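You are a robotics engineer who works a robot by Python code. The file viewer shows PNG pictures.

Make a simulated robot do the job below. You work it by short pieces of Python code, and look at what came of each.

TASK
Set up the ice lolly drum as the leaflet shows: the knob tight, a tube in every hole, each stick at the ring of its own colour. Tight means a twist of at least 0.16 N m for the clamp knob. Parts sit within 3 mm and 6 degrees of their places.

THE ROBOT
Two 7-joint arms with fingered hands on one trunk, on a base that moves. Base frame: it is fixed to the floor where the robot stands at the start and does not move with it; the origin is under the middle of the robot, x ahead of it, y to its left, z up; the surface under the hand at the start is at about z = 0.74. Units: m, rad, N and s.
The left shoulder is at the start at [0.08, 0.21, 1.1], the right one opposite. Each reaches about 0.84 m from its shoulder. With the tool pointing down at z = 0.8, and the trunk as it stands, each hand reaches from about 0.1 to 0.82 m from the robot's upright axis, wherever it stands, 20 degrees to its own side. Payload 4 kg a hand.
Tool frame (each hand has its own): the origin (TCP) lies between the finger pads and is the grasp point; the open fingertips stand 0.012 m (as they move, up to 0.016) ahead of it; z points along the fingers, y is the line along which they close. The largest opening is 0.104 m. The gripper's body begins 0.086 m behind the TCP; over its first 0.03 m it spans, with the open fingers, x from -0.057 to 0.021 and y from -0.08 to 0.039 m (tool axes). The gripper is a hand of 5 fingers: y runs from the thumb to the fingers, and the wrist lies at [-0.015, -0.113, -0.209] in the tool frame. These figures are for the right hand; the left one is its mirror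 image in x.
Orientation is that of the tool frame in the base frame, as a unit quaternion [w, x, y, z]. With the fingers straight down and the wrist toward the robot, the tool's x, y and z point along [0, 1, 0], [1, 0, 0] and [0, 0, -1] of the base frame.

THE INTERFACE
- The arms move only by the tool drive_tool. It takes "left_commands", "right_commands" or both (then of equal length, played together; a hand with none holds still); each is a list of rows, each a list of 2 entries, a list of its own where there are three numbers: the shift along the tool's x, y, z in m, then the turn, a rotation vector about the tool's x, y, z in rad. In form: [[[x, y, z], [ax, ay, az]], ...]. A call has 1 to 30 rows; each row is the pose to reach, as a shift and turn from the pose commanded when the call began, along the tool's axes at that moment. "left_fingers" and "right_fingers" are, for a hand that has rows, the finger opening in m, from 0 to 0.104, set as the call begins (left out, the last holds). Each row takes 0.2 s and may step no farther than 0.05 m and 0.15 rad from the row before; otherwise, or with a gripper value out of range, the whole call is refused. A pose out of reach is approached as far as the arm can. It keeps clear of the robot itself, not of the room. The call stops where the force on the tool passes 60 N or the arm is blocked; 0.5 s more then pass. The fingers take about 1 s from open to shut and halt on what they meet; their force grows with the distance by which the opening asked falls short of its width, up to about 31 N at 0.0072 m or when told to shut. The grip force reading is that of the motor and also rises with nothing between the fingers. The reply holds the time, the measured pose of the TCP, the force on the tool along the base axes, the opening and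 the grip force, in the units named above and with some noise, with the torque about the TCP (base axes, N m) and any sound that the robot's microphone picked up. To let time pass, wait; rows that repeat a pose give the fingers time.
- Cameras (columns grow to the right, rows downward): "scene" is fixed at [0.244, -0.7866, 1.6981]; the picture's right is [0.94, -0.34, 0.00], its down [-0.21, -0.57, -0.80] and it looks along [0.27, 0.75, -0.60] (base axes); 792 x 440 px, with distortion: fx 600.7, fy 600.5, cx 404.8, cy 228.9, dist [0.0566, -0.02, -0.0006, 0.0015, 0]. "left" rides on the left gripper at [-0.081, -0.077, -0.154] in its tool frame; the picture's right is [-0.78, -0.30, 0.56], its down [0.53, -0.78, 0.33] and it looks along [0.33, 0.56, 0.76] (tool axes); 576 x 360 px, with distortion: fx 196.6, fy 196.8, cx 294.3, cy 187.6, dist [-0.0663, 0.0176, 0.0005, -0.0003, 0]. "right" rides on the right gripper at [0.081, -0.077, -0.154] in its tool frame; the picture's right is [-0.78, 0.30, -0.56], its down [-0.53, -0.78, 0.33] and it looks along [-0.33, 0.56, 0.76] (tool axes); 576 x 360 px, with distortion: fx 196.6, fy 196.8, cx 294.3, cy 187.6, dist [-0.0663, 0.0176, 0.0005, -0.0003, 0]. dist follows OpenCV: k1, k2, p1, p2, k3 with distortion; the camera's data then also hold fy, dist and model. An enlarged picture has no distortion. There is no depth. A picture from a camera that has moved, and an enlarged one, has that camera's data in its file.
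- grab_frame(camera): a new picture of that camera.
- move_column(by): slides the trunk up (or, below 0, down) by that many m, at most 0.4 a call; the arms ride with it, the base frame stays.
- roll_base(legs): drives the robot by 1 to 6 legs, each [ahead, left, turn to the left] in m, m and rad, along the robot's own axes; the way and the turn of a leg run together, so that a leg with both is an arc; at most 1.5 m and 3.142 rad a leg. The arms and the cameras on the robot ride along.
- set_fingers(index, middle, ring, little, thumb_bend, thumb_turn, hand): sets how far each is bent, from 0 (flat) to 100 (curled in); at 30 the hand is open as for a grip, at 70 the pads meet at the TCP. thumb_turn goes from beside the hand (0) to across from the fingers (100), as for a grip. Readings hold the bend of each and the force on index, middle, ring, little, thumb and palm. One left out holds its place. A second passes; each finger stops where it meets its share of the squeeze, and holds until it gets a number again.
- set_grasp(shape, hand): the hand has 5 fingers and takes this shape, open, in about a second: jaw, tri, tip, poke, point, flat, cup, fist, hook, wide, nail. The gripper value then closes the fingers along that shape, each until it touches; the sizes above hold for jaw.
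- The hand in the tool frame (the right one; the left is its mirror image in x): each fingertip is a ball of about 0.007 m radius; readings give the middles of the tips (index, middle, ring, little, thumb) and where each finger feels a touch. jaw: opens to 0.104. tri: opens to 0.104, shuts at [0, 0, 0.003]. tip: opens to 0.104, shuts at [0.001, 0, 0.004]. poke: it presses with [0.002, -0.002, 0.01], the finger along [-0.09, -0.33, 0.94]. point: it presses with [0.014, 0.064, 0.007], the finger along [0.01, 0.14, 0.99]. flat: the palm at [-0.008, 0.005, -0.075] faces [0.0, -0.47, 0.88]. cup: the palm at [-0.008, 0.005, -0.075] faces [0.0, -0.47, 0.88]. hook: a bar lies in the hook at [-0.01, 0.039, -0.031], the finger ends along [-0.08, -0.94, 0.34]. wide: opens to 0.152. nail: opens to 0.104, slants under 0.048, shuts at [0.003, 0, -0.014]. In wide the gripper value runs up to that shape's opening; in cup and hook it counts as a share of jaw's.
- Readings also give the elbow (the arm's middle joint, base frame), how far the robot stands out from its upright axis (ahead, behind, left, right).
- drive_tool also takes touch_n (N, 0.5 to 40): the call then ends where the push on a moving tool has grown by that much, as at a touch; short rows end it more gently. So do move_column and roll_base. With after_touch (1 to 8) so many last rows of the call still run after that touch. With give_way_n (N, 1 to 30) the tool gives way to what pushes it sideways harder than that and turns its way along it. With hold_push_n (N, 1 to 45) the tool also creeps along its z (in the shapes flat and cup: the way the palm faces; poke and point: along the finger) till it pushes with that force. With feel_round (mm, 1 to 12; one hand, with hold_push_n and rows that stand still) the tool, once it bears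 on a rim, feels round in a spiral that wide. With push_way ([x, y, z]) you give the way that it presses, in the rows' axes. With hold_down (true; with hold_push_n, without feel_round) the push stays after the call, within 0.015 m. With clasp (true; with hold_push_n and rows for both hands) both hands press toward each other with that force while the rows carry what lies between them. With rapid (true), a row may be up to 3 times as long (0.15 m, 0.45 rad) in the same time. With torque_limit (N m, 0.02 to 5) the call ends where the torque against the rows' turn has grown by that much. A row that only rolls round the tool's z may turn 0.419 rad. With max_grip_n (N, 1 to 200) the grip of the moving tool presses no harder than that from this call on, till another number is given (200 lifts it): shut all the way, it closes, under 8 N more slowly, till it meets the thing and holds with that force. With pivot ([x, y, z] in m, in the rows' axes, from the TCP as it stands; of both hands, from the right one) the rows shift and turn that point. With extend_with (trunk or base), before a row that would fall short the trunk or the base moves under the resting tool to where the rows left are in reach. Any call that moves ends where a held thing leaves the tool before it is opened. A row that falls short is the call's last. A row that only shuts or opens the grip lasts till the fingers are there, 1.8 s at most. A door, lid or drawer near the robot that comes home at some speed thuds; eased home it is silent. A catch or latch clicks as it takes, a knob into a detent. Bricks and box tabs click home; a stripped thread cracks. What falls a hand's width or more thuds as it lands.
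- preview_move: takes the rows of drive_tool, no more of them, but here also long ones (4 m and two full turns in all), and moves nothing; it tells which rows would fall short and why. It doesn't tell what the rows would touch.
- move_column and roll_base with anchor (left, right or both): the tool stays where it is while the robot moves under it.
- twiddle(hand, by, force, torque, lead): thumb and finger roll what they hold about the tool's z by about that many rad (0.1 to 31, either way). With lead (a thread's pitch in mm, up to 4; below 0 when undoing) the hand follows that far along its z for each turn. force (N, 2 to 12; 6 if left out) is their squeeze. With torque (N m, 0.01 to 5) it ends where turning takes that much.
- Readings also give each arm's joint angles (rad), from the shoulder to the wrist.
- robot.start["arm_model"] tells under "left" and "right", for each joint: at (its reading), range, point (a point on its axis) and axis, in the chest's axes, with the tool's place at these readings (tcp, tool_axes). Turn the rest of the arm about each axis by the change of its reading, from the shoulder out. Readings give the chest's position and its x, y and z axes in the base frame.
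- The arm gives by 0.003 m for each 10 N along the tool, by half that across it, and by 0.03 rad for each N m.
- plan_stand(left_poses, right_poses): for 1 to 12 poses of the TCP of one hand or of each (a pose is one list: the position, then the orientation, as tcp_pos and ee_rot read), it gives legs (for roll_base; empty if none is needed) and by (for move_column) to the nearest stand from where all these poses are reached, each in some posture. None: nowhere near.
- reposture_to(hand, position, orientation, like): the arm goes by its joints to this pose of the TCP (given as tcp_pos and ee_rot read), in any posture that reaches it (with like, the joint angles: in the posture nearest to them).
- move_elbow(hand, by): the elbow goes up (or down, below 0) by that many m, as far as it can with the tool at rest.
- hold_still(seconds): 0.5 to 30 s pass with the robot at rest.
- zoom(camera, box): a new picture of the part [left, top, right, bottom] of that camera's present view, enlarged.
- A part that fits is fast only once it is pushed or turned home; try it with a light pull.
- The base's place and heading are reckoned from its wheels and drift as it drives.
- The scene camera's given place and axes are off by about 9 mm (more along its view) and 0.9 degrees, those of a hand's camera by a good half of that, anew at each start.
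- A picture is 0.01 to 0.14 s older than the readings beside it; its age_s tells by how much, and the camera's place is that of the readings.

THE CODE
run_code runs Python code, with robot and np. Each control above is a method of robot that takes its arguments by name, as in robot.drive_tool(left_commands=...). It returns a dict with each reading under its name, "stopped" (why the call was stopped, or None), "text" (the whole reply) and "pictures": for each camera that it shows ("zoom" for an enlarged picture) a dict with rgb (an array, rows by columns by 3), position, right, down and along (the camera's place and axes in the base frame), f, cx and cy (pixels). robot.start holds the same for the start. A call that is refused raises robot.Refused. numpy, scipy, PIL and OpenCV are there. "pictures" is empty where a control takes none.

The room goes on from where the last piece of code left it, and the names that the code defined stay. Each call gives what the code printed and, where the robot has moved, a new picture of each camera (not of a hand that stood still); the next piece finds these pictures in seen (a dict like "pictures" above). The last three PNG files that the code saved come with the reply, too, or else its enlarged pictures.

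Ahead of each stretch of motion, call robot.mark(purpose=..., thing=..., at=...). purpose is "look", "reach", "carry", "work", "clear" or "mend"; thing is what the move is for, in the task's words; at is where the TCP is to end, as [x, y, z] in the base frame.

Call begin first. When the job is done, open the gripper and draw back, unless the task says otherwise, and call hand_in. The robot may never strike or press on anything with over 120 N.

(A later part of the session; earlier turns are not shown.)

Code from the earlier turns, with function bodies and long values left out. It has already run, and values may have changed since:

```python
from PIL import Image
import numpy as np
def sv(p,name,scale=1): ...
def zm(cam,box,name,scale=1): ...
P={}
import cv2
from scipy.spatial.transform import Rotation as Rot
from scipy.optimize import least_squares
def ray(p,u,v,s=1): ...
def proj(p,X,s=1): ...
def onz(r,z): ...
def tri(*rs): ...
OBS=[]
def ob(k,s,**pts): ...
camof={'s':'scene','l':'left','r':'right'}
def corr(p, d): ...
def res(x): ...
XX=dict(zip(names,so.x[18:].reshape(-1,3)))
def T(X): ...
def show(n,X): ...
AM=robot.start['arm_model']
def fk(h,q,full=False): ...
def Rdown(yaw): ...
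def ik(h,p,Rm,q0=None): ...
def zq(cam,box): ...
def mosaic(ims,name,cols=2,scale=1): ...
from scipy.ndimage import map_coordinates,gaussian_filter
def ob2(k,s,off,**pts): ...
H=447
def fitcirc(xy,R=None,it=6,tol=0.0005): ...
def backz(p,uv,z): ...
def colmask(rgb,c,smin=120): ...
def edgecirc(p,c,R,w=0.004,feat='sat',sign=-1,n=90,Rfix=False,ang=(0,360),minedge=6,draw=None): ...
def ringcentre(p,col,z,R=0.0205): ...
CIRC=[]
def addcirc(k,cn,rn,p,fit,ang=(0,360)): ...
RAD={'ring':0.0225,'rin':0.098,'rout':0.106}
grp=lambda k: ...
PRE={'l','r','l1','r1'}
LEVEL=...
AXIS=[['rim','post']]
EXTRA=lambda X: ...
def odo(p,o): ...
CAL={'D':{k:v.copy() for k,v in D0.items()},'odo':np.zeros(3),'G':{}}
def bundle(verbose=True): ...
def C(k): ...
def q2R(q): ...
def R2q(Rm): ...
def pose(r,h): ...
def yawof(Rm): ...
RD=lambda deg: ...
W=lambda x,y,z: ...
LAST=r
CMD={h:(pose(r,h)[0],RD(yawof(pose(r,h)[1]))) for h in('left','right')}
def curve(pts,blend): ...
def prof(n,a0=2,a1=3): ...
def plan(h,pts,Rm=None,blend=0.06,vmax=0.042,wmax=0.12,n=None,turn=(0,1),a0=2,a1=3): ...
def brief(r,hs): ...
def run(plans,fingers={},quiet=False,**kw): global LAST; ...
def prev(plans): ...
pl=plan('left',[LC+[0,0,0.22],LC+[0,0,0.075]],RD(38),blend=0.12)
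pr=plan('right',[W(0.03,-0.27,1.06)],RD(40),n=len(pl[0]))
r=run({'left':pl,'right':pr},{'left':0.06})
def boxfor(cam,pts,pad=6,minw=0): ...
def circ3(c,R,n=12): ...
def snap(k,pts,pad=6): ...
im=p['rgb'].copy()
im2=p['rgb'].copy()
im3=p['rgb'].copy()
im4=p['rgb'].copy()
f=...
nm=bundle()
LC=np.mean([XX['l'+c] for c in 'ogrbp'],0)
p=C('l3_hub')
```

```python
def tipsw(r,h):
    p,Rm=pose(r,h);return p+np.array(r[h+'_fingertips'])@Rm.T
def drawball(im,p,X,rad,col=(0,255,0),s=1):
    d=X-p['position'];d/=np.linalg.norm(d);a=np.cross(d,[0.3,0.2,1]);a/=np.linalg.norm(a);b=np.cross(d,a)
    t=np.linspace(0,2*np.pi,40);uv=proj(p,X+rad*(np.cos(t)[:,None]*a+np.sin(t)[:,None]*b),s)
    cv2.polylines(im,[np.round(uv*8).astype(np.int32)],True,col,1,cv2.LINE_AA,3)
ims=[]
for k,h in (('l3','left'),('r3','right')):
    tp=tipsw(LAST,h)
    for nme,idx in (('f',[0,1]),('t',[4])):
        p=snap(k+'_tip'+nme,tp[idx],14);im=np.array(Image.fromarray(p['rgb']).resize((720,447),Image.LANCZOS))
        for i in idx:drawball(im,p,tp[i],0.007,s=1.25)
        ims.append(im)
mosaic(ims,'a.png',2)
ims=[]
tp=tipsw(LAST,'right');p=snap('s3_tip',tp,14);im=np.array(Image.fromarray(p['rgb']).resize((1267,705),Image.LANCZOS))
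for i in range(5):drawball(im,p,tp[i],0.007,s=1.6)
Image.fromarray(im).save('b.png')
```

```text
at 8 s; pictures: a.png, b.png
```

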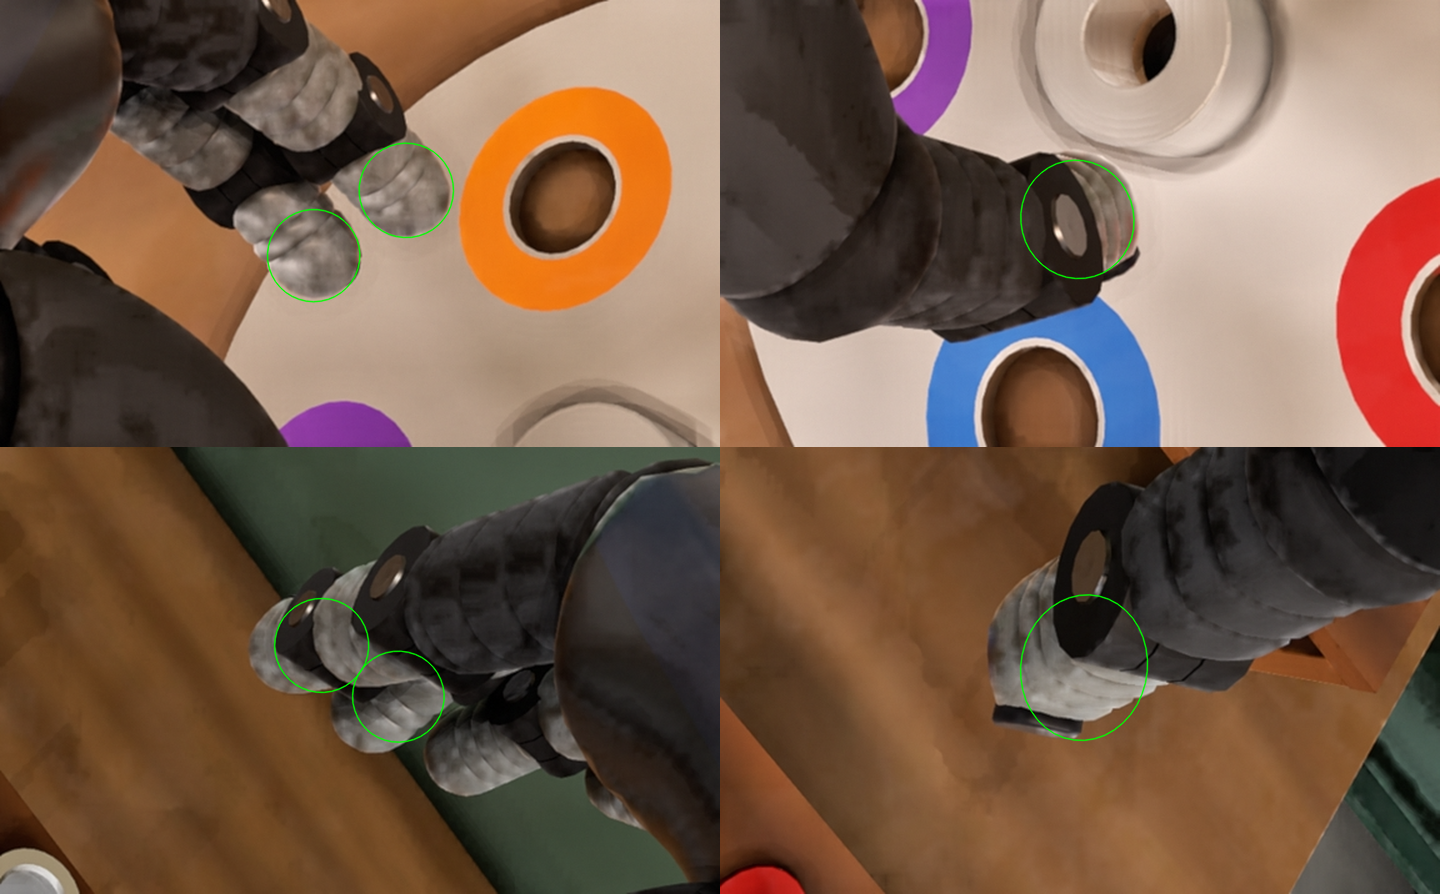

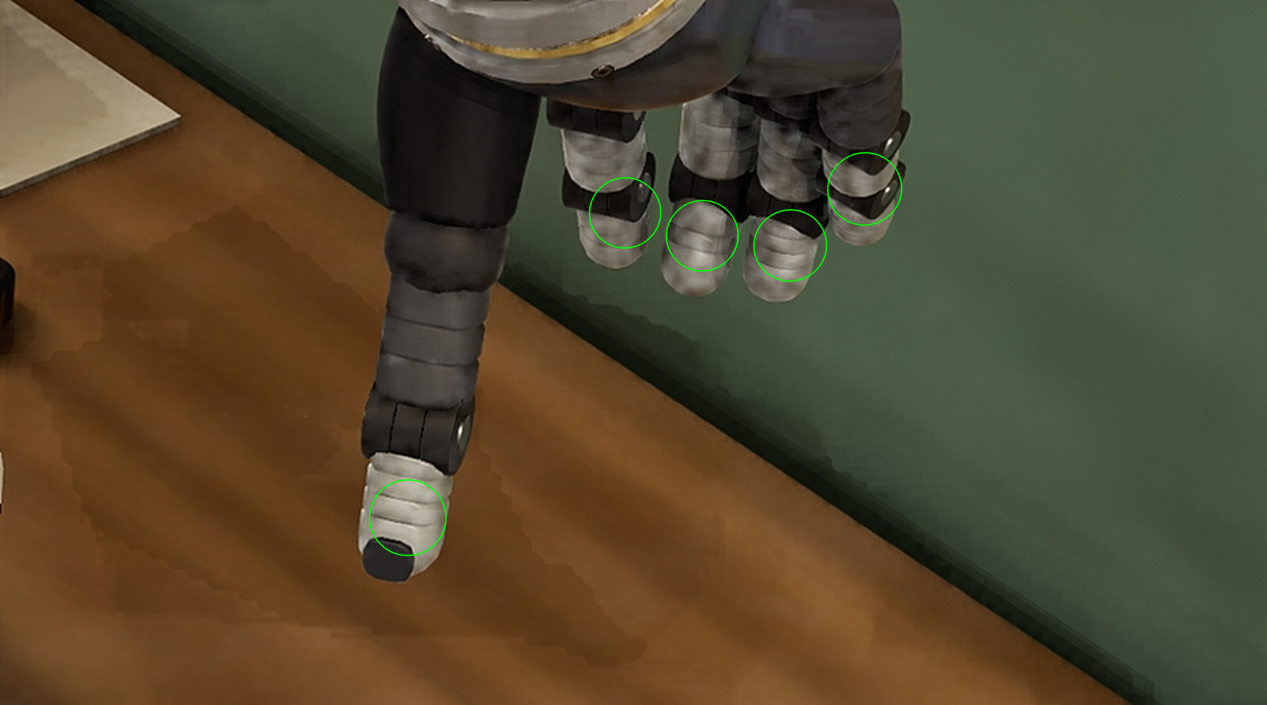

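```python
KNOWN={}
tl=tipsw(LAST,'left');tr=tipsw(LAST,'right')
for i in range(5):KNOWN['L%d'%i]=tl[i];KNOWN['R%d'%i]=tr[i]
ob2('l3_tipf',1.25,(0,0),L0=(406,190),L1=(314,254));ob2('l3_tipt',1.25,(720,0),L4=(1080,218))
ob2('r3_tipf',1.25,(0,H),R0=(297,647),R1=(377,707));ob2('r3_tipt',1.25,(720,H),R4=(1053,664))
ob('s3_tip',1.6,R0=(613,233),R1=(696,261),R2=(777,267),R3=(860,212),R4=(400,540))
XX.update({k:v.copy() for k,v in KNOWN.items()})
for k in KNOWN:
    if any(o[1]==k for o in OBS):OBS.append(('x_dummy',k,0,0,1))
OBS[:]=[o for o in OBS if o[0]!='x_dummy']
import inspect
KN=[k for k in KNOWN if any(o[1]==k for o in OBS)]
# let known points enter although seen once
_b=bundle
def bundle(verbose=True):
    cnt={}
    for o in OBS:cnt.setdefault(o[1],set()).add(grp(o[0]))
    for o in CIRC:cnt.setdefault(o[1],set()).update({grp(o[0]),'c'})
    nm=sorted(n for n in cnt if (len(cnt[n])>1 or n in KNOWN) and n in XX);rn=sorted(RAD)
    gs=sorted({grp(o[0]) for o in OBS+CIRC if o[0][0]!='s'})
    keys=sorted({o[0] for o in OBS+CIRC})
    slim={k:{a:b for a,b in P[k].items() if a!='rgb'} for k in keys}
    def unpack(x):
        D={'s':x[:6],'l':x[6:12],'r':x[12:18]};o=x[18:21];i=21
        G=dict(zip(gs,x[i:i+6*len(gs)].reshape(-1,6)));i+=6*len(gs)
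        Rr=dict(zip(rn,x[i:i+len(rn)]));i+=len(rn)
        return D,o,G,Rr,dict(zip(nm,x[i:].reshape(-1,3)))
    cache={}
    def cam(k,D,o,G):
        d=D[k[0]]+G.get(grp(k),0);key=(k,d.tobytes(),o.tobytes() if grp(k) in PRE else 0)
        if key not in cache:
            if len(cache)>5000:cache.clear()
            q=corr(slim[k],d);cache[key]=odo(q,o) if grp(k) in PRE else q
        return cache[key]
    def res(x):
        D,o,G,Rr,X=unpack(x);cs={k:cam(k,D,o,G) for k in keys};r=[]
        for k,n,u,v,s in OBS:
            if n in X:r.append((proj(cs[k],X[n],s)-[u,v])/(s*(2 if n in KNOWN else 0.9)))
        for k,cn,rr,uv in CIRC:
            r.append((np.hypot(*(backz(cs[k],uv,X[cn][2])-X[cn])[:,:2].T)-Rr[rr])/0.0004)
        r+=[x[:3]/0.007,x[3:6]/0.009,x[6:9]/0.004,x[9:12]/0.007,x[12:15]/0.004,x[15:18]/0.007,o/[0.004,0.004,0.006]]
        for g in gs:r+=[G[g][:3]/0.0004,G[g][3:]/0.0012]
        for g in LEVEL:
            zz=np.array([X[n][2] for n in g if n in X]);r.append((zz-zz.mean())/0.0002)
        for a,b in AXIS:r.append((X[a]-X[b])[:2]/0.0002)
        for n in nm:
            if n in KNOWN:r.append((X[n]-KNOWN[n])/0.0007)
        r.append(np.array(EXTRA(X)))
        return np.concatenate(r)
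    x0=np.r_[CAL['D']['s'],CAL['D']['l'],CAL['D']['r'],CAL['odo'],np.concatenate([CAL['G'].get(g,np.zeros(6)) for g in gs]),[RAD[n] for n in rn],np.concatenate([XX[n] for n in nm])]
    s=least_squares(res,x0,loss='soft_l1',x_scale=0.001,max_nfev=25)
    D,o,G,Rr,X=unpack(s.x);CAL.update(D=D,odo=o,G=G);RAD.update(Rr);XX.update(X)
    if verbose:
        print('cost',s.cost,'n',len(s.fun));print(D,o,Rr)
        cov=np.linalg.pinv(s.jac.T@s.jac);sd=np.sqrt(np.diag(cov));print('sd',sd[:21])
        i=0
        for k,n,u,v,sc in OBS:
            if n in X:
                if np.abs(s.fun[i:i+2]).max()>2.5:print('outlier',k,n,s.fun[i:i+2])
                i+=2
        for g in gs:print(g,G[g])
        for n in nm:
            if n in KNOWN:print(n,X[n]-KNOWN[n])
    return nm
nm=bundle()
O=XX['rim']*[1,1,0]
for n in nm:
    if n not in KNOWN:show(n,XX[n])
LC=np.mean([XX['l'+c] for c in 'ogrbp'],0);print('lid centre',LC)
```

```text
cost 92.59197783681847 n 614
{'s': array([-0.0013, -0.0047,  0.0028,  0.0036, -0.0095, -0.0029]), 'l': array([-0.003 ,  0.0059, -0.0101, -0.0155,  0.0004,  0.0035]), 'r': array([ 0.0005, -0.0054,  0.    ,  0.0057,  0.0035,  0.0031])} [ 0.0017 -0.0005  0.    ] {'rin': np.float64(0.09658251089149075), 'ring': np.float64(0.022480782913283745), 'rout': np.float64(0.10474949223968368)}
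sd [0.0018 0.0016 0.002  0.0012 0.0012 0.0014 0.0007 0.0008 0.0008 0.0015 0.0015 0.0013 0.0006 0.0006 0.0007 0.0014 0.0013 0.0012 0.0007 0.0007 0.0012]
outlier l2_post post [-2.6395 -1.3758]
l [ 0.     -0.0004  0.      0.0001 -0.0013  0.0002]
l1 [-0.0001  0.0007  0.0004 -0.0005 -0.0001  0.0003]
l2 [-0.0001 -0.0007 -0.0004  0.0014  0.001  -0.0006]
l3 [ 0.0001  0.0005 -0.     -0.0008  0.0002  0.0002]
r [ 0.0004  0.0001 -0.0023 -0.0002 -0.0004  0.0005]
r1 [ 0.0001 -0.0001  0.      0.0004  0.0006 -0.0006]
r2 [-0.0004 -0.0001  0.0002 -0.0005  0.     -0.    ]
r3 [-0.0001  0.0001  0.0002  0.0004 -0.      0.0002]
L0 [0.0004 0.0004 0.0004]
L1 [0.0003 0.0005 0.0005]
L4 [-0.0004 -0.0004 -0.0002]
R0 [-0.0001  0.0007  0.    ]
R1 [ 0.0001 -0.0005 -0.0002]
R2 [-0.0006  0.0002 -0.0002]
R3 [ 0.0003 -0.0003 -0.0002]
R4 [-0.0001 -0.0002 -0.0003]
knob [0.8048 0.4878 0.7659] table frame [0.2439 0.1519 0.7659]
lb [0.4054 0.7297 0.7455] table frame [-0.0734  0.4946  0.7455]
lg [0.5165 0.6712 0.7455] table frame [0.0173 0.4078 0.7455]
lo [0.5296 0.7478 0.7456] table frame [0.0509 0.4777 0.7456]
lp [0.4609 0.7842 0.7455] table frame [-0.0051  0.5317  0.7455]
lr [0.4398 0.66   0.7456] table frame [-0.0595  0.4181  0.7456]
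pin [0.6964 0.2984 0.9026] table frame [ 0.0875 -0.0002  0.9026]
post [0.6123 0.2743 0.9217] table frame [-0.0001 -0.0001  0.9217]
rim [0.6123 0.2745 0.8909] table frame [0.     0.     0.8909]
rk1 [0.5901 0.0755 0.8365] table frame [-0.0762 -0.1851  0.8365]
rk2 [0.8031 0.1372 0.8655] table frame [ 0.1456 -0.1846  0.8655]
rk3 [0.7533 0.1226 0.8655] table frame [ 0.0937 -0.1849  0.8655]
rk5 [ 0.8334 -0.1544  0.8655] table frame [ 0.0943 -0.4732  0.8655]
rk7 [ 0.6707 -0.2015  0.8366] table frame [-0.0751 -0.4736  0.8366]
sb [ 0.6401 -0.0034  0.8687] table frame [-0.0499 -0.2748  0.8687]
scr1 [0.612  0.0948 0.7458] table frame [-0.0498 -0.1727  0.7458]
scr2 [0.773  0.1418 0.7459] table frame [ 0.1179 -0.1719  0.7459]
sg [0.6249 0.0494 0.8687] table frame [-0.0499 -0.2199  0.8687]
so [ 0.6856 -0.1611  0.8687] table frame [-0.0496 -0.4389  0.8687]
sp [ 0.6549 -0.056   0.8687] table frame [-0.0501 -0.3294  0.8687]
sr [ 0.6701 -0.1084  0.8687] table frame [-0.0499 -0.384   0.8687]
t1 [0.7882 0.0968 0.8798] table frame [ 0.1201 -0.2192  0.8798]
t2 [0.8031 0.0439 0.8798] table frame [ 0.1199 -0.2743  0.8798]
t3 [ 0.8183 -0.0083  0.8798] table frame [ 0.1201 -0.3286  0.8798]
t4 [ 0.8332 -0.0603  0.8798] table frame [ 0.1201 -0.3827  0.8798]
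t5 [ 0.8489 -0.113   0.8798] table frame [ 0.1206 -0.4376  0.8798]
lid centre [0.4704 0.7186 0.7455]
at 8 s; pictures: none, as the robot has not moved
```

```python
def addrows(pl,extra):
    rows,(p,Rm)=pl;return rows+extra,(p,Rm)
def line(h,pts,Rm=None):
    p0,R0=CMD[h];Rm=R0 if Rm is None else Rm;rv=Rot.from_matrix(R0.T@Rm).as_rotvec()
    return [[[float(a) for a in R0.T@(np.array(p)-p0)],[float(a) for a in rv]] for p in pts],(np.array(pts[-1],float),Rm)
def err(h):return pose(LAST,h)[0]-CMD[h][0]
robot.mark(purpose='reach',thing='lid',at=[float(LC[0]),float(LC[1]),0.759])
xy=(LC-err('left'))[:2]
r=run({'left':plan('left',[np.r_[xy,0.770]],vmax=0.02)})
r=run({'left':line('left',[np.r_[xy,z] for z in (0.766,0.762,0.759,0.756,0.753,0.750,0.752)])},touch_n=1.5,after_touch=1)
print(r['text'])
```

```text
t 9.4 stopped None
left [0.4705 0.7164 0.7691] yaw 38.05 z [-0.0018 -0.0036 -1.    ] err [-0.0005 -0.0027 -0.0009] F [-0.3, 0.6, 1.3] M [0.0, -0.01, -0.01] w 0.0606 g 0.0 ff [0.0, 0.0, 0.1, 0.0, 0.0, 0.1]
  > left joints allow a turn about the tool's z of: [1.745, -2.443]
t 11.7 stopped None
left [0.4697 0.7177 0.7578] yaw 38.05 z [-0.0018 -0.0036 -1.    ] err [-0.0013 -0.0014  0.0058] F [-0.5, 0.2, 0.0] M [-0.03, 0.0, 0.0] w 0.0606 g 0.0 ff [0.0, 0.0, 0.1, 0.0, 0.0, 0.0]
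  > left joints allow a turn about the tool's z of: [1.745, -2.443]
  > a touch in row 6; it went on from row 7
t: 11.7
left_tcp_pos: [0.4697, 0.7177, 0.7578]
left_ee_rot: [0.0, 0.438, 0.899, -0.002]
left_contact_force: [-0.5, 0.2, 0.0]
left_moment: [-0.03, 0.0, 0.0]
left_gripper_width: 0.0606
left_gripper_force: 0.0
left_shape: tri
left_bend: [47.0, 47.0, 95.0, 96.0, 47.0, 100.0]
left_finger forces: [0.0, 0.0, 0.1, 0.0, 0.0, 0.0]
left_fingertips: [[-0.0085, 0.0372, 0.0043], [0.0072, 0.037, 0.0044], [0.0251, -0.0069, -0.0547], [0.0363, -0.0081, -0.0607], [0.0, -0.0381, 0.0027]]
left_joint angles: [1.459, 0.574, -1.18, 1.361, 0.482, -0.955, 0.077]
left_elbow: [0.1161, 0.4965, 0.9432]
right_tcp_pos: [0.7191, 0.017, 1.0618]
right_ee_rot: [-0.001, 0.426, 0.905, -0.003]
right_contact_force: [0.1, -0.5, 0.4]
right_moment: [0.01, -0.02, 0.02]
right_gripper_width: 0.1038
right_gripper_force: 0.0
right_shape: jaw
right_bend: [30.0, 30.0, 30.0, 30.0, 30.0, 97.0]
right_finger forces: [0.0, 0.0, 0.0, 0.1, 0.0, 0.0]
right_fingertips: [[0.0055, 0.058, 0.0035], [-0.0104, 0.0595, 0.0045], [-0.0286, 0.0588, 0.0003], [-0.0422, 0.0568, -0.0185], [-0.0002, -0.0601, 0.0025]]
right_joint angles: [-0.506, 1.517, 1.257, 1.677, -0.88, -1.824, -1.381]
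right_elbow: [0.4735, 0.1623, 1.1773]
left joints allow a turn about the tool's z of: [1.745, -2.443]
a touch in row 6; it went on from row 7
trunk travel left (down, up): [-0.574, 0.266]
robot x, y, heading: [0.1439, 0.1219, 0.275]
stands out: [0.608, 0.27, 0.551, 0.371]
chest position: [0.1438, 0.1235, 1.2001]
chest axes: [[0.9623, 0.272, -0.0024], [-0.272, 0.9623, -0.001], [0.0021, 0.0016, 1.0]]
at 12 s; pictures: scene, left
```

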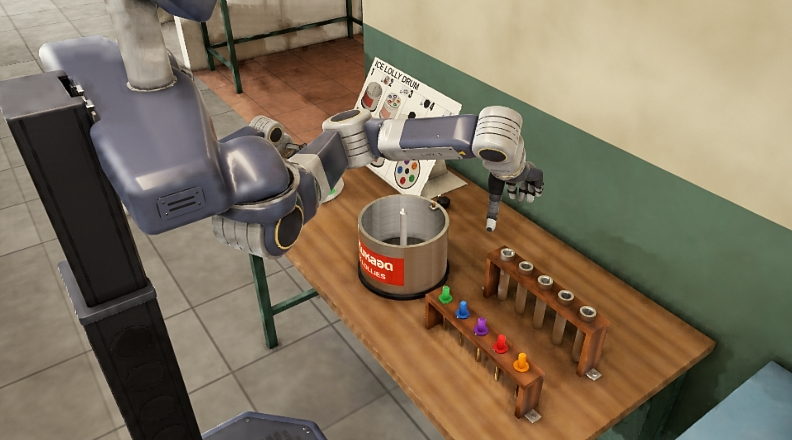

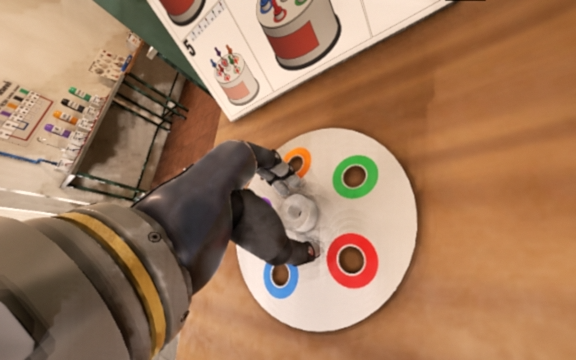

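```python
def run(plans,fingers={},quiet=False,**kw):
    global LAST
    a={h+'_commands':p[0] for h,p in plans.items()};a.update({h+'_fingers':w for h,w in fingers.items()})
    r=robot.drive_tool(**a,**kw);LAST=r
    for h,p in plans.items():
        CMD[h]=p[1]
        if r['stopped'] or 'hold_push_n' in kw or 'a touch in row' in r['text']: CMD[h]=(pose(r,h)[0],p[1][1])
    if not quiet:brief(r,plans)
    return r
def still(h,n=1):return [[[0,0,0],[0,0,0]]]*n,CMD[h]
CMD['left']=(pose(LAST,'left')[0],CMD['left'][1])
r=run({'left':still('left')},{'left':0.0},max_grip_n=22)
print(r['left_fingertips'])
def lidfit(p,c,yaw,cols='ogrbp',draw=None,tilt=True,w=0.005):
    # pose of the lid (centre of its top, yaw of the small hole, tilt) from ring edges
    ANG={'o':-36,'g':-108,'r':180,'b':108,'p':36};pts=[]
    for col in cols:
        a=np.radians(yaw+ANG[col]);cc=np.array(c)+RH*np.array([np.cos(a),np.sin(a),0])
        f=edgecirc(p,cc,RAD['ring'],w=w,draw=draw,minedge=25)
        if f is not None and f[2]>0.55 and abs(f[1]-RAD['ring'])<0.0015:
            pts.append((col,proj(p,circ3(f[0],f[1],8))))
    return pts
def lidpose(views,c,yaw,tiltsd=0.03):
    ANG={'o':-36,'g':-108,'r':180,'b':108,'p':36}
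    def f(x):
        Rm=Rot.from_rotvec([x[4],x[5],0]).as_matrix()@Rot.from_rotvec([0,0,x[3]]).as_matrix();n=Rm[:,2];r=[]
        for p,pts in views:
            for col,uv in pts:
                d=backz(p,uv,0)-p['position'];X=p['position']+d*(((x[:3]-p['position'])@n)/(d@n))[:,None]
                a=np.radians(ANG[col]);cc=x[:3]+Rm@(RH*np.array([np.cos(a),np.sin(a),0]))
                r.append((np.linalg.norm(X-cc,axis=1)-RAD['ring'])/0.0002)
        return np.r_[np.concatenate(r),x[4:]/tiltsd]
    s=least_squares(f,np.r_[c,np.radians(yaw),0,0],loss='soft_l1',x_scale=0.001)
    return s.x[:3],np.degrees(s.x[3]),np.degrees(s.x[4:]),np.sqrt(np.mean(s.fun**2))*0.2
RH=np.mean([np.linalg.norm(XX['l'+c]-LC) for c in 'ogrbp']);print(RH,[np.degrees(np.arctan2(*(XX['l'+c]-LC)[1::-1])) for c in 'ogrbp'])
p=snap('l4_lid',circ3(LC,0.1));im=p['rgb'].copy();pts=lidfit(p,LC,62.2,draw=im);print([a for a,b in pts],lidpose([(p,pts)],LC,62.2))
mosaic([im],'a.png',1,2)
```

```text
t 13.8 stopped None
left [0.47   0.718  0.7573] yaw 38.05 z [-0.0018 -0.0036 -1.    ] err [ 0.0003  0.0003 -0.0005] F [-0.2, 0.7, -0.2] M [0.04, -0.02, 0.07] w 0.0271 g 15.0 ff [7.5, 7.9, 0.0, 0.0, 14.9, 0.1]
  > left joints allow a turn about the tool's z of: [1.745, -2.443]
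[[-0.0091, 0.0199, 0.0044], [0.0071, 0.0212, 0.0034], [0.0246, -0.0067, -0.0607], [0.0361, -0.0079, -0.0656], [-0.0012, -0.0218, 0.0031]]
0.06607459108001702 [np.float64(26.287882781598988), np.float64(-45.77395618660351), np.float64(-117.5800125263466), np.float64(170.30041297832406), np.float64(98.27935362289877)]
['o', 'r', 'b'] (array([0.4694, 0.7178, 0.7456]), np.float64(62.41342686601014), array([-0.3171,  0.1607]), np.float64(0.1432977169238967))
at 14 s; pictures: scene, left, a.png
```

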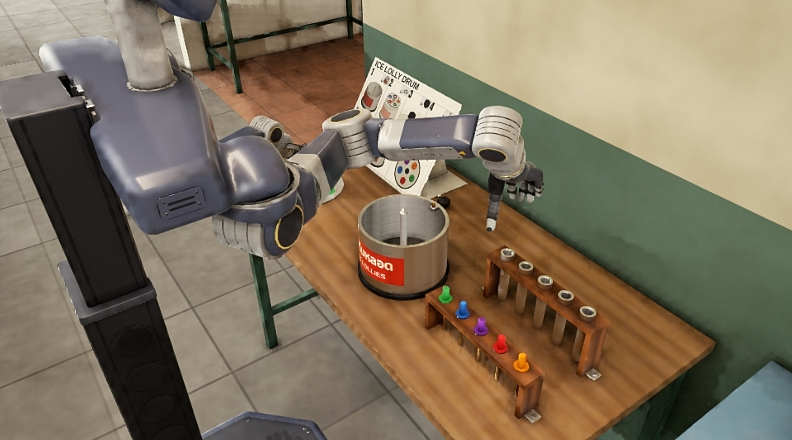

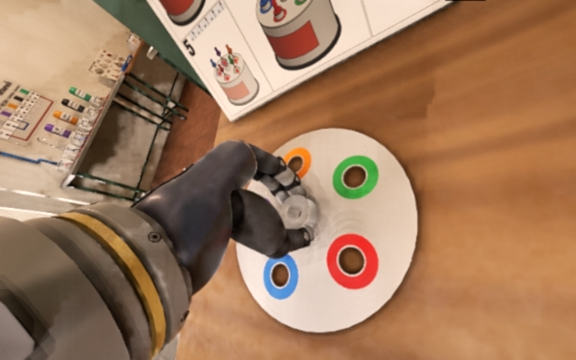

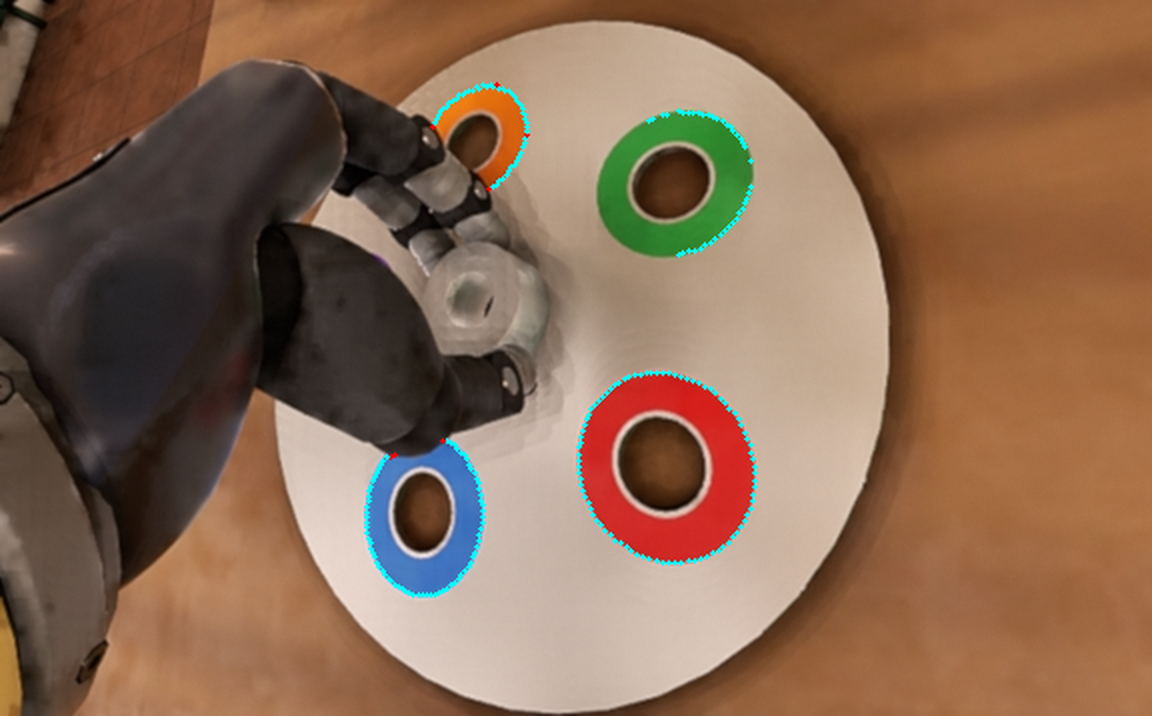

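```python
satf=lambda rgb:255*(rgb.max(2)-rgb.min(2))/(rgb.max(2)+10)
def lidfit(p,c,yaw,cols='ogrbp',draw=None,w=0.005):
    ANG={'o':-36,'g':-108,'r':180,'b':108,'p':36};pts=[]
    for col in cols:
        a=np.radians(yaw+ANG[col]);cc=np.array(c)+RH*np.array([np.cos(a),np.sin(a),0])
        f=edgecirc(p,cc,RAD['ring'],w=w,draw=draw,minedge=25,feat=satf)
        if f is not None and f[2]>0.55 and abs(f[1]-RAD['ring'])<0.0015:
            pts.append((col,proj(p,circ3(f[0],f[1],8))))
    return pts
p=C('l4_lid');pts=lidfit(p,LC,62.2);print([a for a,b in pts],lidpose([(p,pts)],LC,62.2))
robot.mark(purpose='carry',thing='lid',at=[0.612,0.274,0.95])
p0=CMD['left'][0]
r=run({'left':plan('left',[p0+[0,0,0.025]],vmax=0.012)})
p=snap('l5_lid',circ3(LC+[0,0,0.025],0.1));im=p['rgb'].copy();pts=lidfit(p,LC+[0,0,0.025],62.2,draw=im);LP=lidpose([(p,pts)],LC+[0,0,0.025],62.2);print([a for a,b in pts],LP)
print('in hand',pose(r,'left')[1].T@(LP[0]-pose(r,'left')[0]))
mosaic([im],'a.png',1,1.5)
pl=plan('left',[np.r_[p0[:2],0.985],np.r_[O[:2],0.985],np.r_[O[:2],0.955]],RD(38-46.4),blend=[0.16,0.03],vmax=0.035,turn=(0.15,0.9))
print(len(pl[0]));prev({'left':pl})
```

```text
['o', 'g', 'r', 'b'] (array([0.4692, 0.718 , 0.7452]), np.float64(62.321336212590765), array([0.0963, 0.0503]), np.float64(0.16419643282279928))
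t 14.9 stopped None
left [0.4705 0.7167 0.7822] yaw 38.05 z [-0.0018 -0.0036 -1.    ] err [ 0.0008 -0.001  -0.0006] F [-0.9, 0.4, -3.5] M [-0.02, -0.01, -0.01] w 0.0232 g 22.1 ff [10.2, 9.8, 0.0, 0.1, 19.6, 0.0]
  > left joints allow a turn about the tool's z of: [1.92, -2.618]
['o', 'g', 'r', 'b'] (array([0.47  , 0.7182, 0.7676]), np.float64(61.966322313343106), array([-2.744 , -0.1223]), np.float64(0.4179880588038534))
in hand [0.0015 0.0006 0.0146]
21
every row is in reach
left fingertips at the last pose, as now bent (base frame): [[0.63, 0.263, 0.951], [0.635, 0.281, 0.951], [0.613, 0.299, 1.021], [0.613, 0.31, 1.025], [0.594, 0.278, 0.952]]
at 15 s; pictures: scene, left, a.png
```

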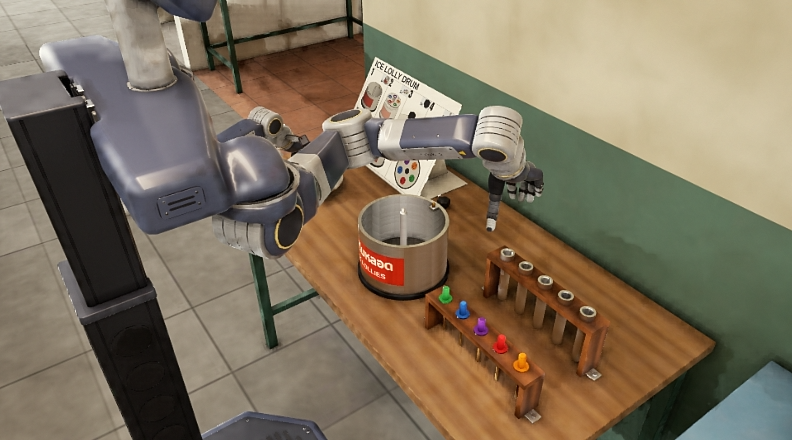

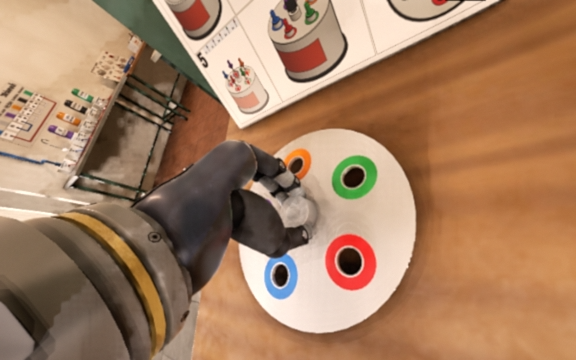

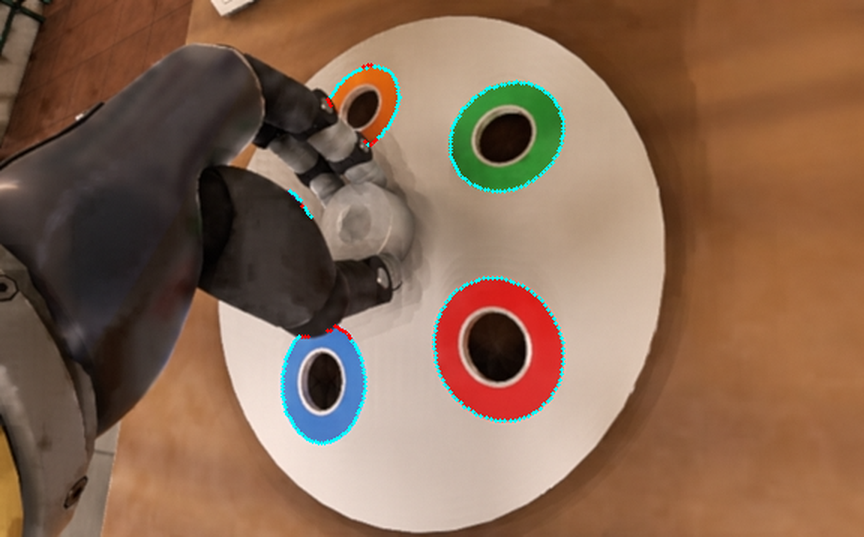

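```python
print(LAST['text'])
def edgepts(p,c,Rm,R,w,F,sign=-1,n=60,minedge=25):
    a=np.linspace(0,2*np.pi,n,endpoint=False);rr=R+np.linspace(-w,w,41)
    X=c+np.stack([np.cos(a)[:,None]*rr,np.sin(a)[:,None]*rr,0*a[:,None]*rr],-1)@Rm.T
    uv=proj(p,X.reshape(-1,3)).reshape(n,41,2)
    ok=(uv[...,0].min(1)>0)&(uv[...,1].min(1)>0)&(uv[...,0].max(1)<F.shape[1]-1)&(uv[...,1].max(1)<F.shape[0]-1)
    pr=map_coordinates(F,[uv[...,1],uv[...,0]],order=1,mode='nearest');g=sign*np.gradient(pr,axis=1);out=[]
    for i in range(n):
        j=g[i,1:-1].argmax()+1
        if ok[i] and sign*(pr[i,min(j+6,40)]-pr[i,max(j-6,0)])>minedge:
            lo,hi=max(j-5,0),min(j+6,41);wg=np.clip(g[i,lo:hi]-g[i,j]*.5,0,None);jj=(wg*np.arange(lo,hi)).sum()/wg.sum()
            out.append([np.interp(jj,np.arange(41),uv[i,:,0]),np.interp(jj,np.arange(41),uv[i,:,1])])
    return np.array(out).reshape(-1,2)
ANG={'o':-36,'g':-108,'r':180,'b':108,'p':36}
def lidR(x):return Rot.from_rotvec([x[4],x[5],0]).as_matrix()@Rot.from_rotvec([0,0,x[3]]).as_matrix()
def hole(x,col):
    a=np.radians(ANG[col]);return x[:3]+lidR(x)@(RH*np.array([np.cos(a),np.sin(a),0]))
def lidpose(ps,c,yaw,tilt=(0,0),cols='ogrbp',tiltsd=0.2,ims=None,ws=(0.006,0.003,0.002)):
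    x=np.r_[c,np.radians(yaw),np.radians(tilt)]
    Fs=[gaussian_filter(satf(p['rgb'].astype(float)),0.8) for p in ps]
    for w in ws:
        E=[(p,col,edgepts(p,hole(x,col),lidR(x),RAD['ring'],w,F,minedge=50)) for p,F in zip(ps,Fs) for col in cols]
        E=[e for e in E if len(e[2])>20]
        def f(x):
            n=lidR(x)[:,2];r=[]
            for p,col,uv in E:
                d=backz(p,uv,0)-p['position'];X=p['position']+d*(((x[:3]-p['position'])@n)/(d@n))[:,None]
                r.append((np.linalg.norm(X-hole(x,col),axis=1)-RAD['ring'])/0.0002)
            return np.r_[np.concatenate(r),x[4:]/tiltsd*5]
        s=least_squares(f,x,loss='cauchy',f_scale=2 if w>0.004 else 1,x_scale=0.001);x=s.x
    print('lid',x[:3],'yaw %.2f'%np.degrees(x[3]),'tilt',np.degrees(x[4:]),'med res mm %.3f'%(np.median(np.abs(s.fun))*.2),[(c_,len(u)) for _,c_,u in E])
    if ims is not None:
        for p in ps:
            im=p['rgb'].copy()
            for col in 'ogrbp':
                a=np.linspace(0,2*np.pi,50);X=hole(x,col)+RAD['ring']*np.stack([np.cos(a),np.sin(a),0*a],1)@lidR(x).T
                cv2.polylines(im,[np.round(proj(p,X)*8).astype(np.int32)],True,(0,255,255),1,cv2.LINE_AA,3)
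            ims.append(im)
    return x
ims=[]
lidpose([C('l4_lid')],LC,62.2,ims=ims)
x=lidpose([C('l5_lid')],LC+[0,0,0.022],62.2,ims=ims)
tp=tipsw(LAST,'left');p=snap('l5_hub',tp[[0,1,4]],10);im=np.array(Image.fromarray(p['rgb']).resize((1152,716),Image.LANCZOS))
for i in (0,1,4):drawball(im,p,tp[i],0.007,s=2)
Image.fromarray(im).save('b.png');mosaic(ims,'a.png',2,1.2)
print((tp[[0,1,4]]-x[:3])@lidR(x))
```

```text
t: 14.9
left_tcp_pos: [0.4705, 0.7167, 0.7822]
left_ee_rot: [0.0, 0.438, 0.899, -0.002]
left_contact_force: [-0.9, 0.4, -3.5]
left_moment: [-0.02, -0.01, -0.01]
left_gripper_width: 0.0232
left_gripper_force: 22.1
left_shape: tri
left_bend: [62.0, 60.0, 100.0, 100.0, 61.0, 100.0]
left_finger forces: [10.2, 9.8, 0.0, 0.1, 19.6, 0.0]
left_fingertips: [[-0.0081, 0.0179, 0.0047], [0.0094, 0.0202, 0.0046], [0.0244, -0.0036, -0.0663], [0.0363, -0.0061, -0.0702], [0.0008, -0.0201, 0.0027]]
left_touch: [[-0.0078, 0.016, 0.0037], [0.0062, 0.0182, 0.0095], -, -, [0.0007, -0.0169, 0.0023]]
left_joint angles: [1.456, 0.597, -1.161, 1.422, 0.489, -1.028, 0.094]
left_elbow: [0.1192, 0.5024, 0.9466]
right_tcp_pos: [0.7193, 0.0173, 1.0618]
right_ee_rot: [-0.001, 0.426, 0.905, -0.003]
right_contact_force: [-0.5, 0.0, -0.1]
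right_moment: [0.01, -0.01, 0.0]
right_gripper_width: 0.1038
right_gripper_force: 0.1
right_shape: jaw
right_bend: [30.0, 30.0, 30.0, 30.0, 30.0, 97.0]
right_finger forces: [0.1, 0.0, 0.0, 0.0, 0.1, 0.0]
right_fingertips: [[0.0055, 0.058, 0.0035], [-0.0104, 0.0595, 0.0045], [-0.0286, 0.0588, 0.0003], [-0.0422, 0.0568, -0.0185], [-0.0002, -0.0601, 0.0025]]
right_joint angles: [-0.506, 1.517, 1.257, 1.677, -0.88, -1.826, -1.381]
right_elbow: [0.4735, 0.1623, 1.1773]
left joints allow a turn about the tool's z of: [1.92, -2.618]
trunk travel left (down, up): [-0.574, 0.266]
robot x, y, heading: [0.1439, 0.1219, 0.275]
stands out: [0.608, 0.27, 0.55, 0.371]
chest position: [0.1441, 0.1241, 1.2001]
chest axes: [[0.9623, 0.272, -0.0029], [-0.272, 0.9623, -0.0014], [0.0024, 0.0022, 1.0]]
lid [0.4692 0.718  0.7452] yaw 62.27 tilt [-0.0499  0.0723] med res mm 0.081 [('o', 24), ('g', 48), ('r', 60), ('b', 50)]
lid [0.4699 0.7182 0.7674] yaw 61.91 tilt [-2.9623 -0.1839] med res mm 0.102 [('o', 24), ('g', 44), ('r', 60), ('b', 50)]
[[ 0.0116 -0.0162  0.0101]
 [ 0.0207 -0.0011  0.011 ]
 [-0.0197  0.0073  0.0115]]
at 15 s; pictures: b.png, a.png
```

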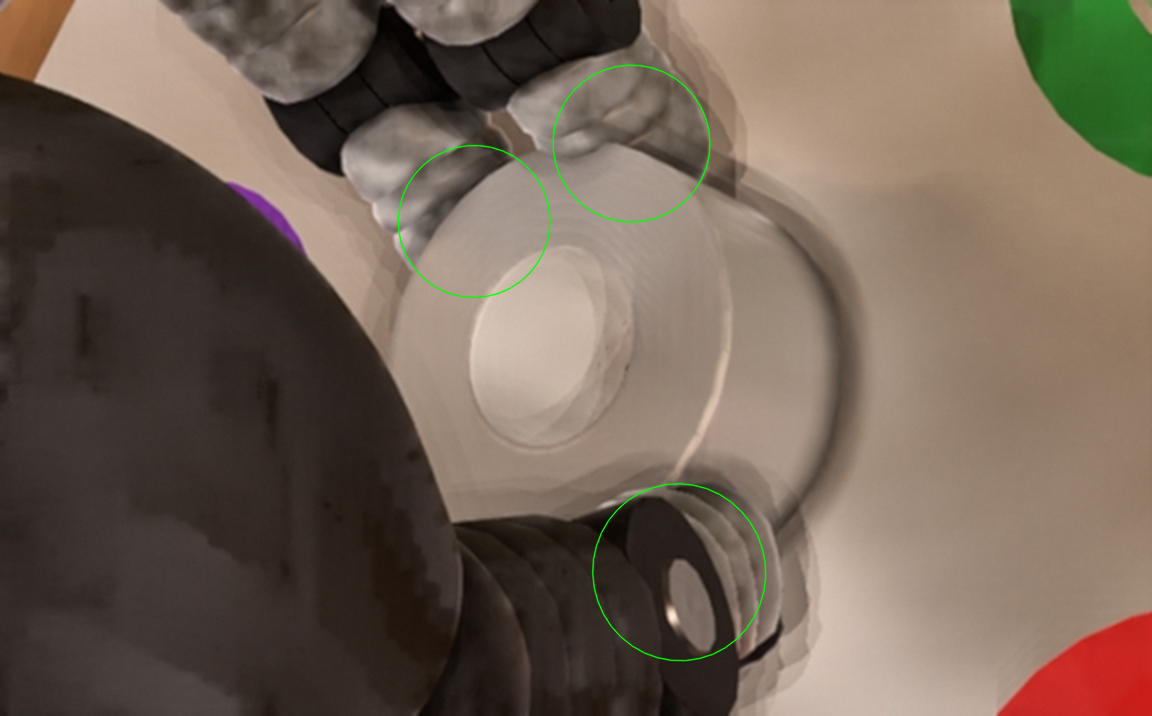

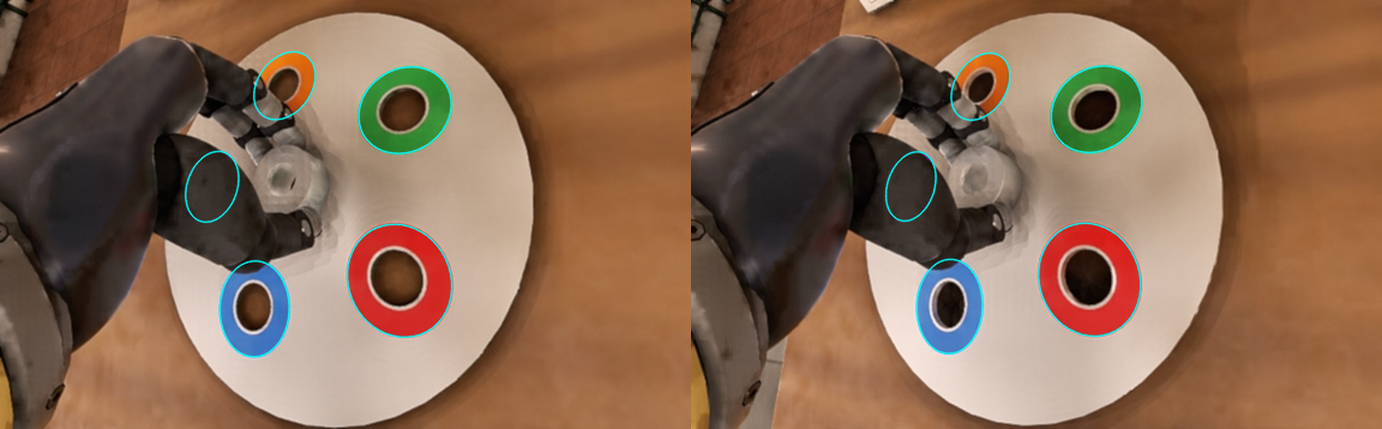

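```python
r=robot.hold_still(seconds=1.0);LAST=r;brief(r,['left']);print(r['left_fingertips'])
p=snap('l6_lid',circ3(x[:3],0.1));x=lidpose([p],x[:3],62,np.degrees(x[4:]))
print('in hand',pose(r,'left')[1].T@(x[:3]-pose(r,'left')[0]))
```

```text
t 15.9 stopped None
left [0.47   0.7174 0.7828] yaw 38.05 z [-0.0018 -0.0036 -1.    ] err [ 0.0003 -0.0003  0.    ] F [-0.4, -0.4, -3.1] M [0.01, 0.03, 0.03] w 0.0232 g 21.7 ff [10.4, 9.7, 0.1, 0.0, 19.5, 0.0]
[[-0.0081, 0.0179, 0.0047], [0.0094, 0.0202, 0.0046], [0.0244, -0.0036, -0.0663], [0.0363, -0.0061, -0.0702], [0.0, -0.0203, 0.0032]]
lid [0.4702 0.7184 0.7683] yaw 62.24 tilt [-2.9089 -0.2529] med res mm 0.088 [('o', 24), ('g', 44), ('r', 60), ('b', 49)]
in hand [0.0007 0.0009 0.0145]
at 16 s; pictures: scene, 082_zoom.png
```

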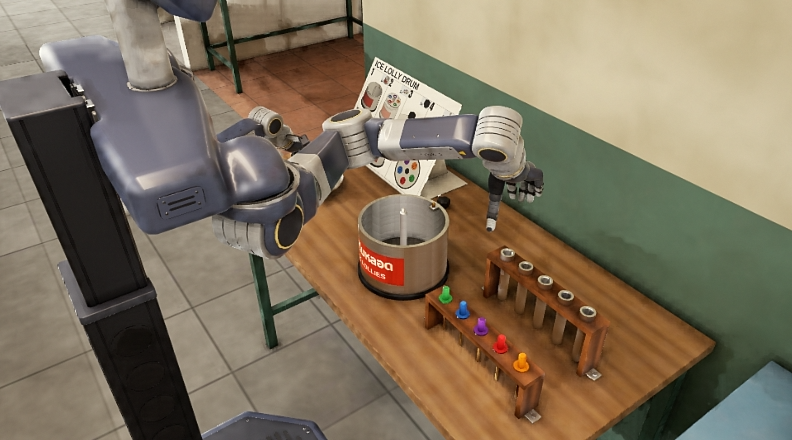

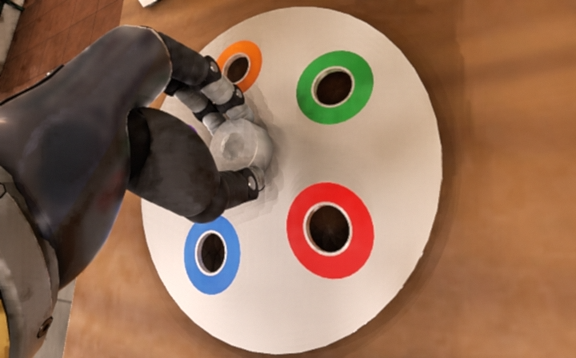

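```python
def chest(r=None):
    r=r or LAST;return np.array(r['chest position']),np.array(r['chest axes']).T
def ikn(h,p,Rm,q0=None,w6=0.0):
    cp,cR=chest();q0=np.array(LAST[h+'_joint angles']) if q0 is None else q0
    rg=np.array(AM[h]['range']);mid=rg.mean(1);hw=(rg[:,1]-rg[:,0])/2
    pl_,Rl=cR.T@(p-cp),cR.T@Rm
    def f(q):
        a,b=fk(h,q);return np.r_[(a-pl_)*100,Rot.from_matrix(Rl.T@b).as_rotvec()*30,0.1*(q-q0),0.2*((q-mid)/hw)**7]
    s=least_squares(f,np.clip(q0,rg[:,0]+1e-3,rg[:,1]-1e-3),bounds=(rg[:,0],rg[:,1]),max_nfev=80)
    pts=fk(h,s.x,True)[2];return s.x,cp+cR@pts[3],cp+cR@pts[5],np.linalg.norm(s.fun[:3])/100
camL=np.r_[O[:2],0.97]+RD(-8.4)@np.array([-0.081,-0.077,-0.154])
def segd(p,a,b):
    t=np.clip((p-a)@(b-a)/((b-a)@(b-a)),0,1);return np.linalg.norm(a+t*(b-a)-p)
for tp_,yw in [((0.03,-0.27,1.06),24),((0.1,-0.33,1.05),30),((0.12,-0.33,1.0),30),((0.12,-0.3,0.98),20),((0.12,-0.22,0.96),0),((0.12,-0.44,1.0),30),((0.12,-0.44,0.96),10)]:
    q,e,w_,er=ikn('right',W(*tp_),RD(16+yw))
    print(tp_,yw,np.round(q,2),'elbow',T(e),'d cam',round(np.linalg.norm(e-camL),3),round(segd(camL,e,w_),3),round(er,4),'scene px',proj(corr(seen['scene'],CAL['D']['s']),np.array([e,w_])).round())
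```

```text
(0.03, -0.27, 1.06) 24 [-0.57  1.71  1.44  1.69 -1.07 -1.65 -1.49] elbow [-0.1748 -0.0507  1.2379] d cam 0.135 0.134 0.0 scene px [[338. 107.]
 [493. 135.]]
(0.1, -0.33, 1.05) 30 [-0.25  1.66  1.47  1.26 -0.98 -1.65 -1.48] elbow [-0.1298 -0.1354  1.2244] d cam 0.14 0.14 0.0 scene px [[386. 125.]
 [562. 144.]]
(0.12, -0.33, 1.0) 30 [-0.22  1.52  1.46  1.18 -0.84 -1.58 -1.45] elbow [-0.1267 -0.144   1.1825] d cam 0.12 0.12 0.0 scene px [[391. 148.]
 [566. 169.]]
(0.12, -0.3, 0.98) 20 [-0.37  1.43  1.43  1.31 -0.78 -1.48 -1.27] elbow [-0.1451 -0.1028  1.1555] d cam 0.08 0.08 0.0 scene px [[370. 155.]
 [538. 170.]]
(0.12, -0.22, 0.96) 0 [-0.7   1.32  1.39  1.45 -0.86 -1.23 -0.76] elbow [-0.2052 -0.0268  1.1217] d cam 0.103 0.061 0.0 scene px [[322. 164.]
 [483. 153.]]
(0.12, -0.44, 1.0) 30 [ 0.13  1.53  1.45  0.88 -0.82 -1.6  -1.49] elbow [-0.1153 -0.247   1.1869] d cam 0.215 0.215 0.0 scene px [[432. 169.]
 [625. 201.]]
(0.12, -0.44, 0.96) 10 [-0.01  1.41  1.42  1.08 -0.75 -1.41 -1.26] elbow [-0.1197 -0.2043  1.1489] d cam 0.165 0.165 0.0 scene px [[415. 178.]
 [591. 217.]]
at 16 s; pictures: none, as the robot has not moved
```

```python
def pad(pl,n):return pl[0]+[pl[0][-1]]*(n-len(pl[0])),pl[1]
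PINYAW=np.degrees(np.arctan2(*(XX['pin']-XX['post'])[1::-1]));print(PINYAW)
def lidgoal(x,c,yaw):
    # commanded hand pose that brings the lid (pose x) level to centre c and yaw
    dR=Rot.from_rotvec([0,0,np.radians(yaw)]).as_matrix()@lidR(x).T
    p0,R0=CMD['left'];return np.array(c)+dR@(p0-x[:3]),dR@R0
pg,Rg=lidgoal(x,np.r_[O[:2],0.936],PINYAW);print(pg,yawof(Rg),Rg[:,2])
p0=CMD['left'][0]
pl=plan('left',[np.r_[p0[:2],0.975],np.r_[pg[:2],0.975],pg],Rg,blend=[0.17,0.03],vmax=0.034,turn=(0.1,0.88),a0=3,a1=5)
pr=pad(plan('right',[W(0.12,-0.438,1.0)],RD(36),vmax=0.03),len(pl[0]))
print(len(pl[0]));prev({'left':pl,'right':pr})
robot.mark(purpose='carry',thing='lid',at=[float(a) for a in pg])
r=run({'left':pl,'right':pr});print(r['left_elbow'],r['right_elbow'])
ims=[];c=np.r_[O[:2],0.936]
p=snap('l7_lid',circ3(c,0.1));x=lidpose([p],c,PINYAW,ims=ims)
ps=snap('s7_lid',np.r_[circ3(c,0.11),circ3(XX['rim']-[0,0,0.02],0.11)]);xs=lidpose([ps],c,PINYAW,ims=ims)
mosaic(ims[:1],'a.png',1,1.5);mosaic(ims[1:],'b.png',1,1.6)
```

```text
15.983323724878094
[0.6109 0.2738 0.9504] -8.292487971600455 [ 0.0336  0.0383 -0.9987]
22
every row is in reach
left fingertips at the last pose, as now bent (base frame): [[0.629, 0.263, 0.947], [0.633, 0.28, 0.948], [0.609, 0.296, 1.017], [0.609, 0.307, 1.022], [0.592, 0.276, 0.947]]
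right fingertips at the last pose, as now bent (base frame): [[0.891, -0.079, 0.997], [0.902, -0.093, 0.996], [0.912, -0.106, 1.0], [0.919, -0.12, 1.019], [0.8, -0.152, 0.999]]
t 17.4 stopped stopped in row 6 (left hand): the held thing left the tool; the commanded pose is now the measured one
left [0.4741 0.704  0.886 ] yaw 33.69 z [ 0.0027  0.0008 -1.    ] err [0. 0. 0.] F [-0.2, -0.4, 0.1] M [-0.03, -0.02, -0.01] w 0.0088 g 21.8 ff [0.0, 0.0, 0.0, 0.1, 0.1, 0.0]
right [ 0.7809 -0.0458  1.0309] yaw 37.64 z [-0.0062 -0.0036 -1.    ] err [0. 0. 0.] F [0.5, 0.0, 0.4] M [-0.05, 0.0, -0.02] w 0.1038 g 0.2 ff [0.0, 0.0, 0.0, 0.0, 0.1, 0.0]
  > left joints allow a turn about the tool's z of: [2.618, -1.571]
  > right joints allow a turn about the tool's z of: [2.793, -1.396]
  > stopped in row 6 (left hand): the held thing left the tool; the commanded pose is now the measured one
[0.1194, 0.5359, 0.973] [0.5225, 0.1032, 1.1693]
Traceback (most recent call last):
  File "code26", line 15, in <module>
    p=snap('l7_lid',circ3(c,0.1));x=lidpose([p],c,PINYAW,ims=ims)
                                    ~~~~~~~^^^^^^^^^^^^^^^^^^^^^^
  File "code23", line 30, in lidpose
    s=least_squares(f,x,loss='cauchy',f_scale=2 if w>0.004 else 1,x_scale=0.001);x=s.x
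  File "code23", line 29, in f
    return np.r_[np.concatenate(r),x[4:]/tiltsd*5]
                 ~~~~~~~~~~~~~~^^^
ValueError: need at least one array to concatenate
at 18 s; pictures: scene, right, left, 087_zoom.png
```

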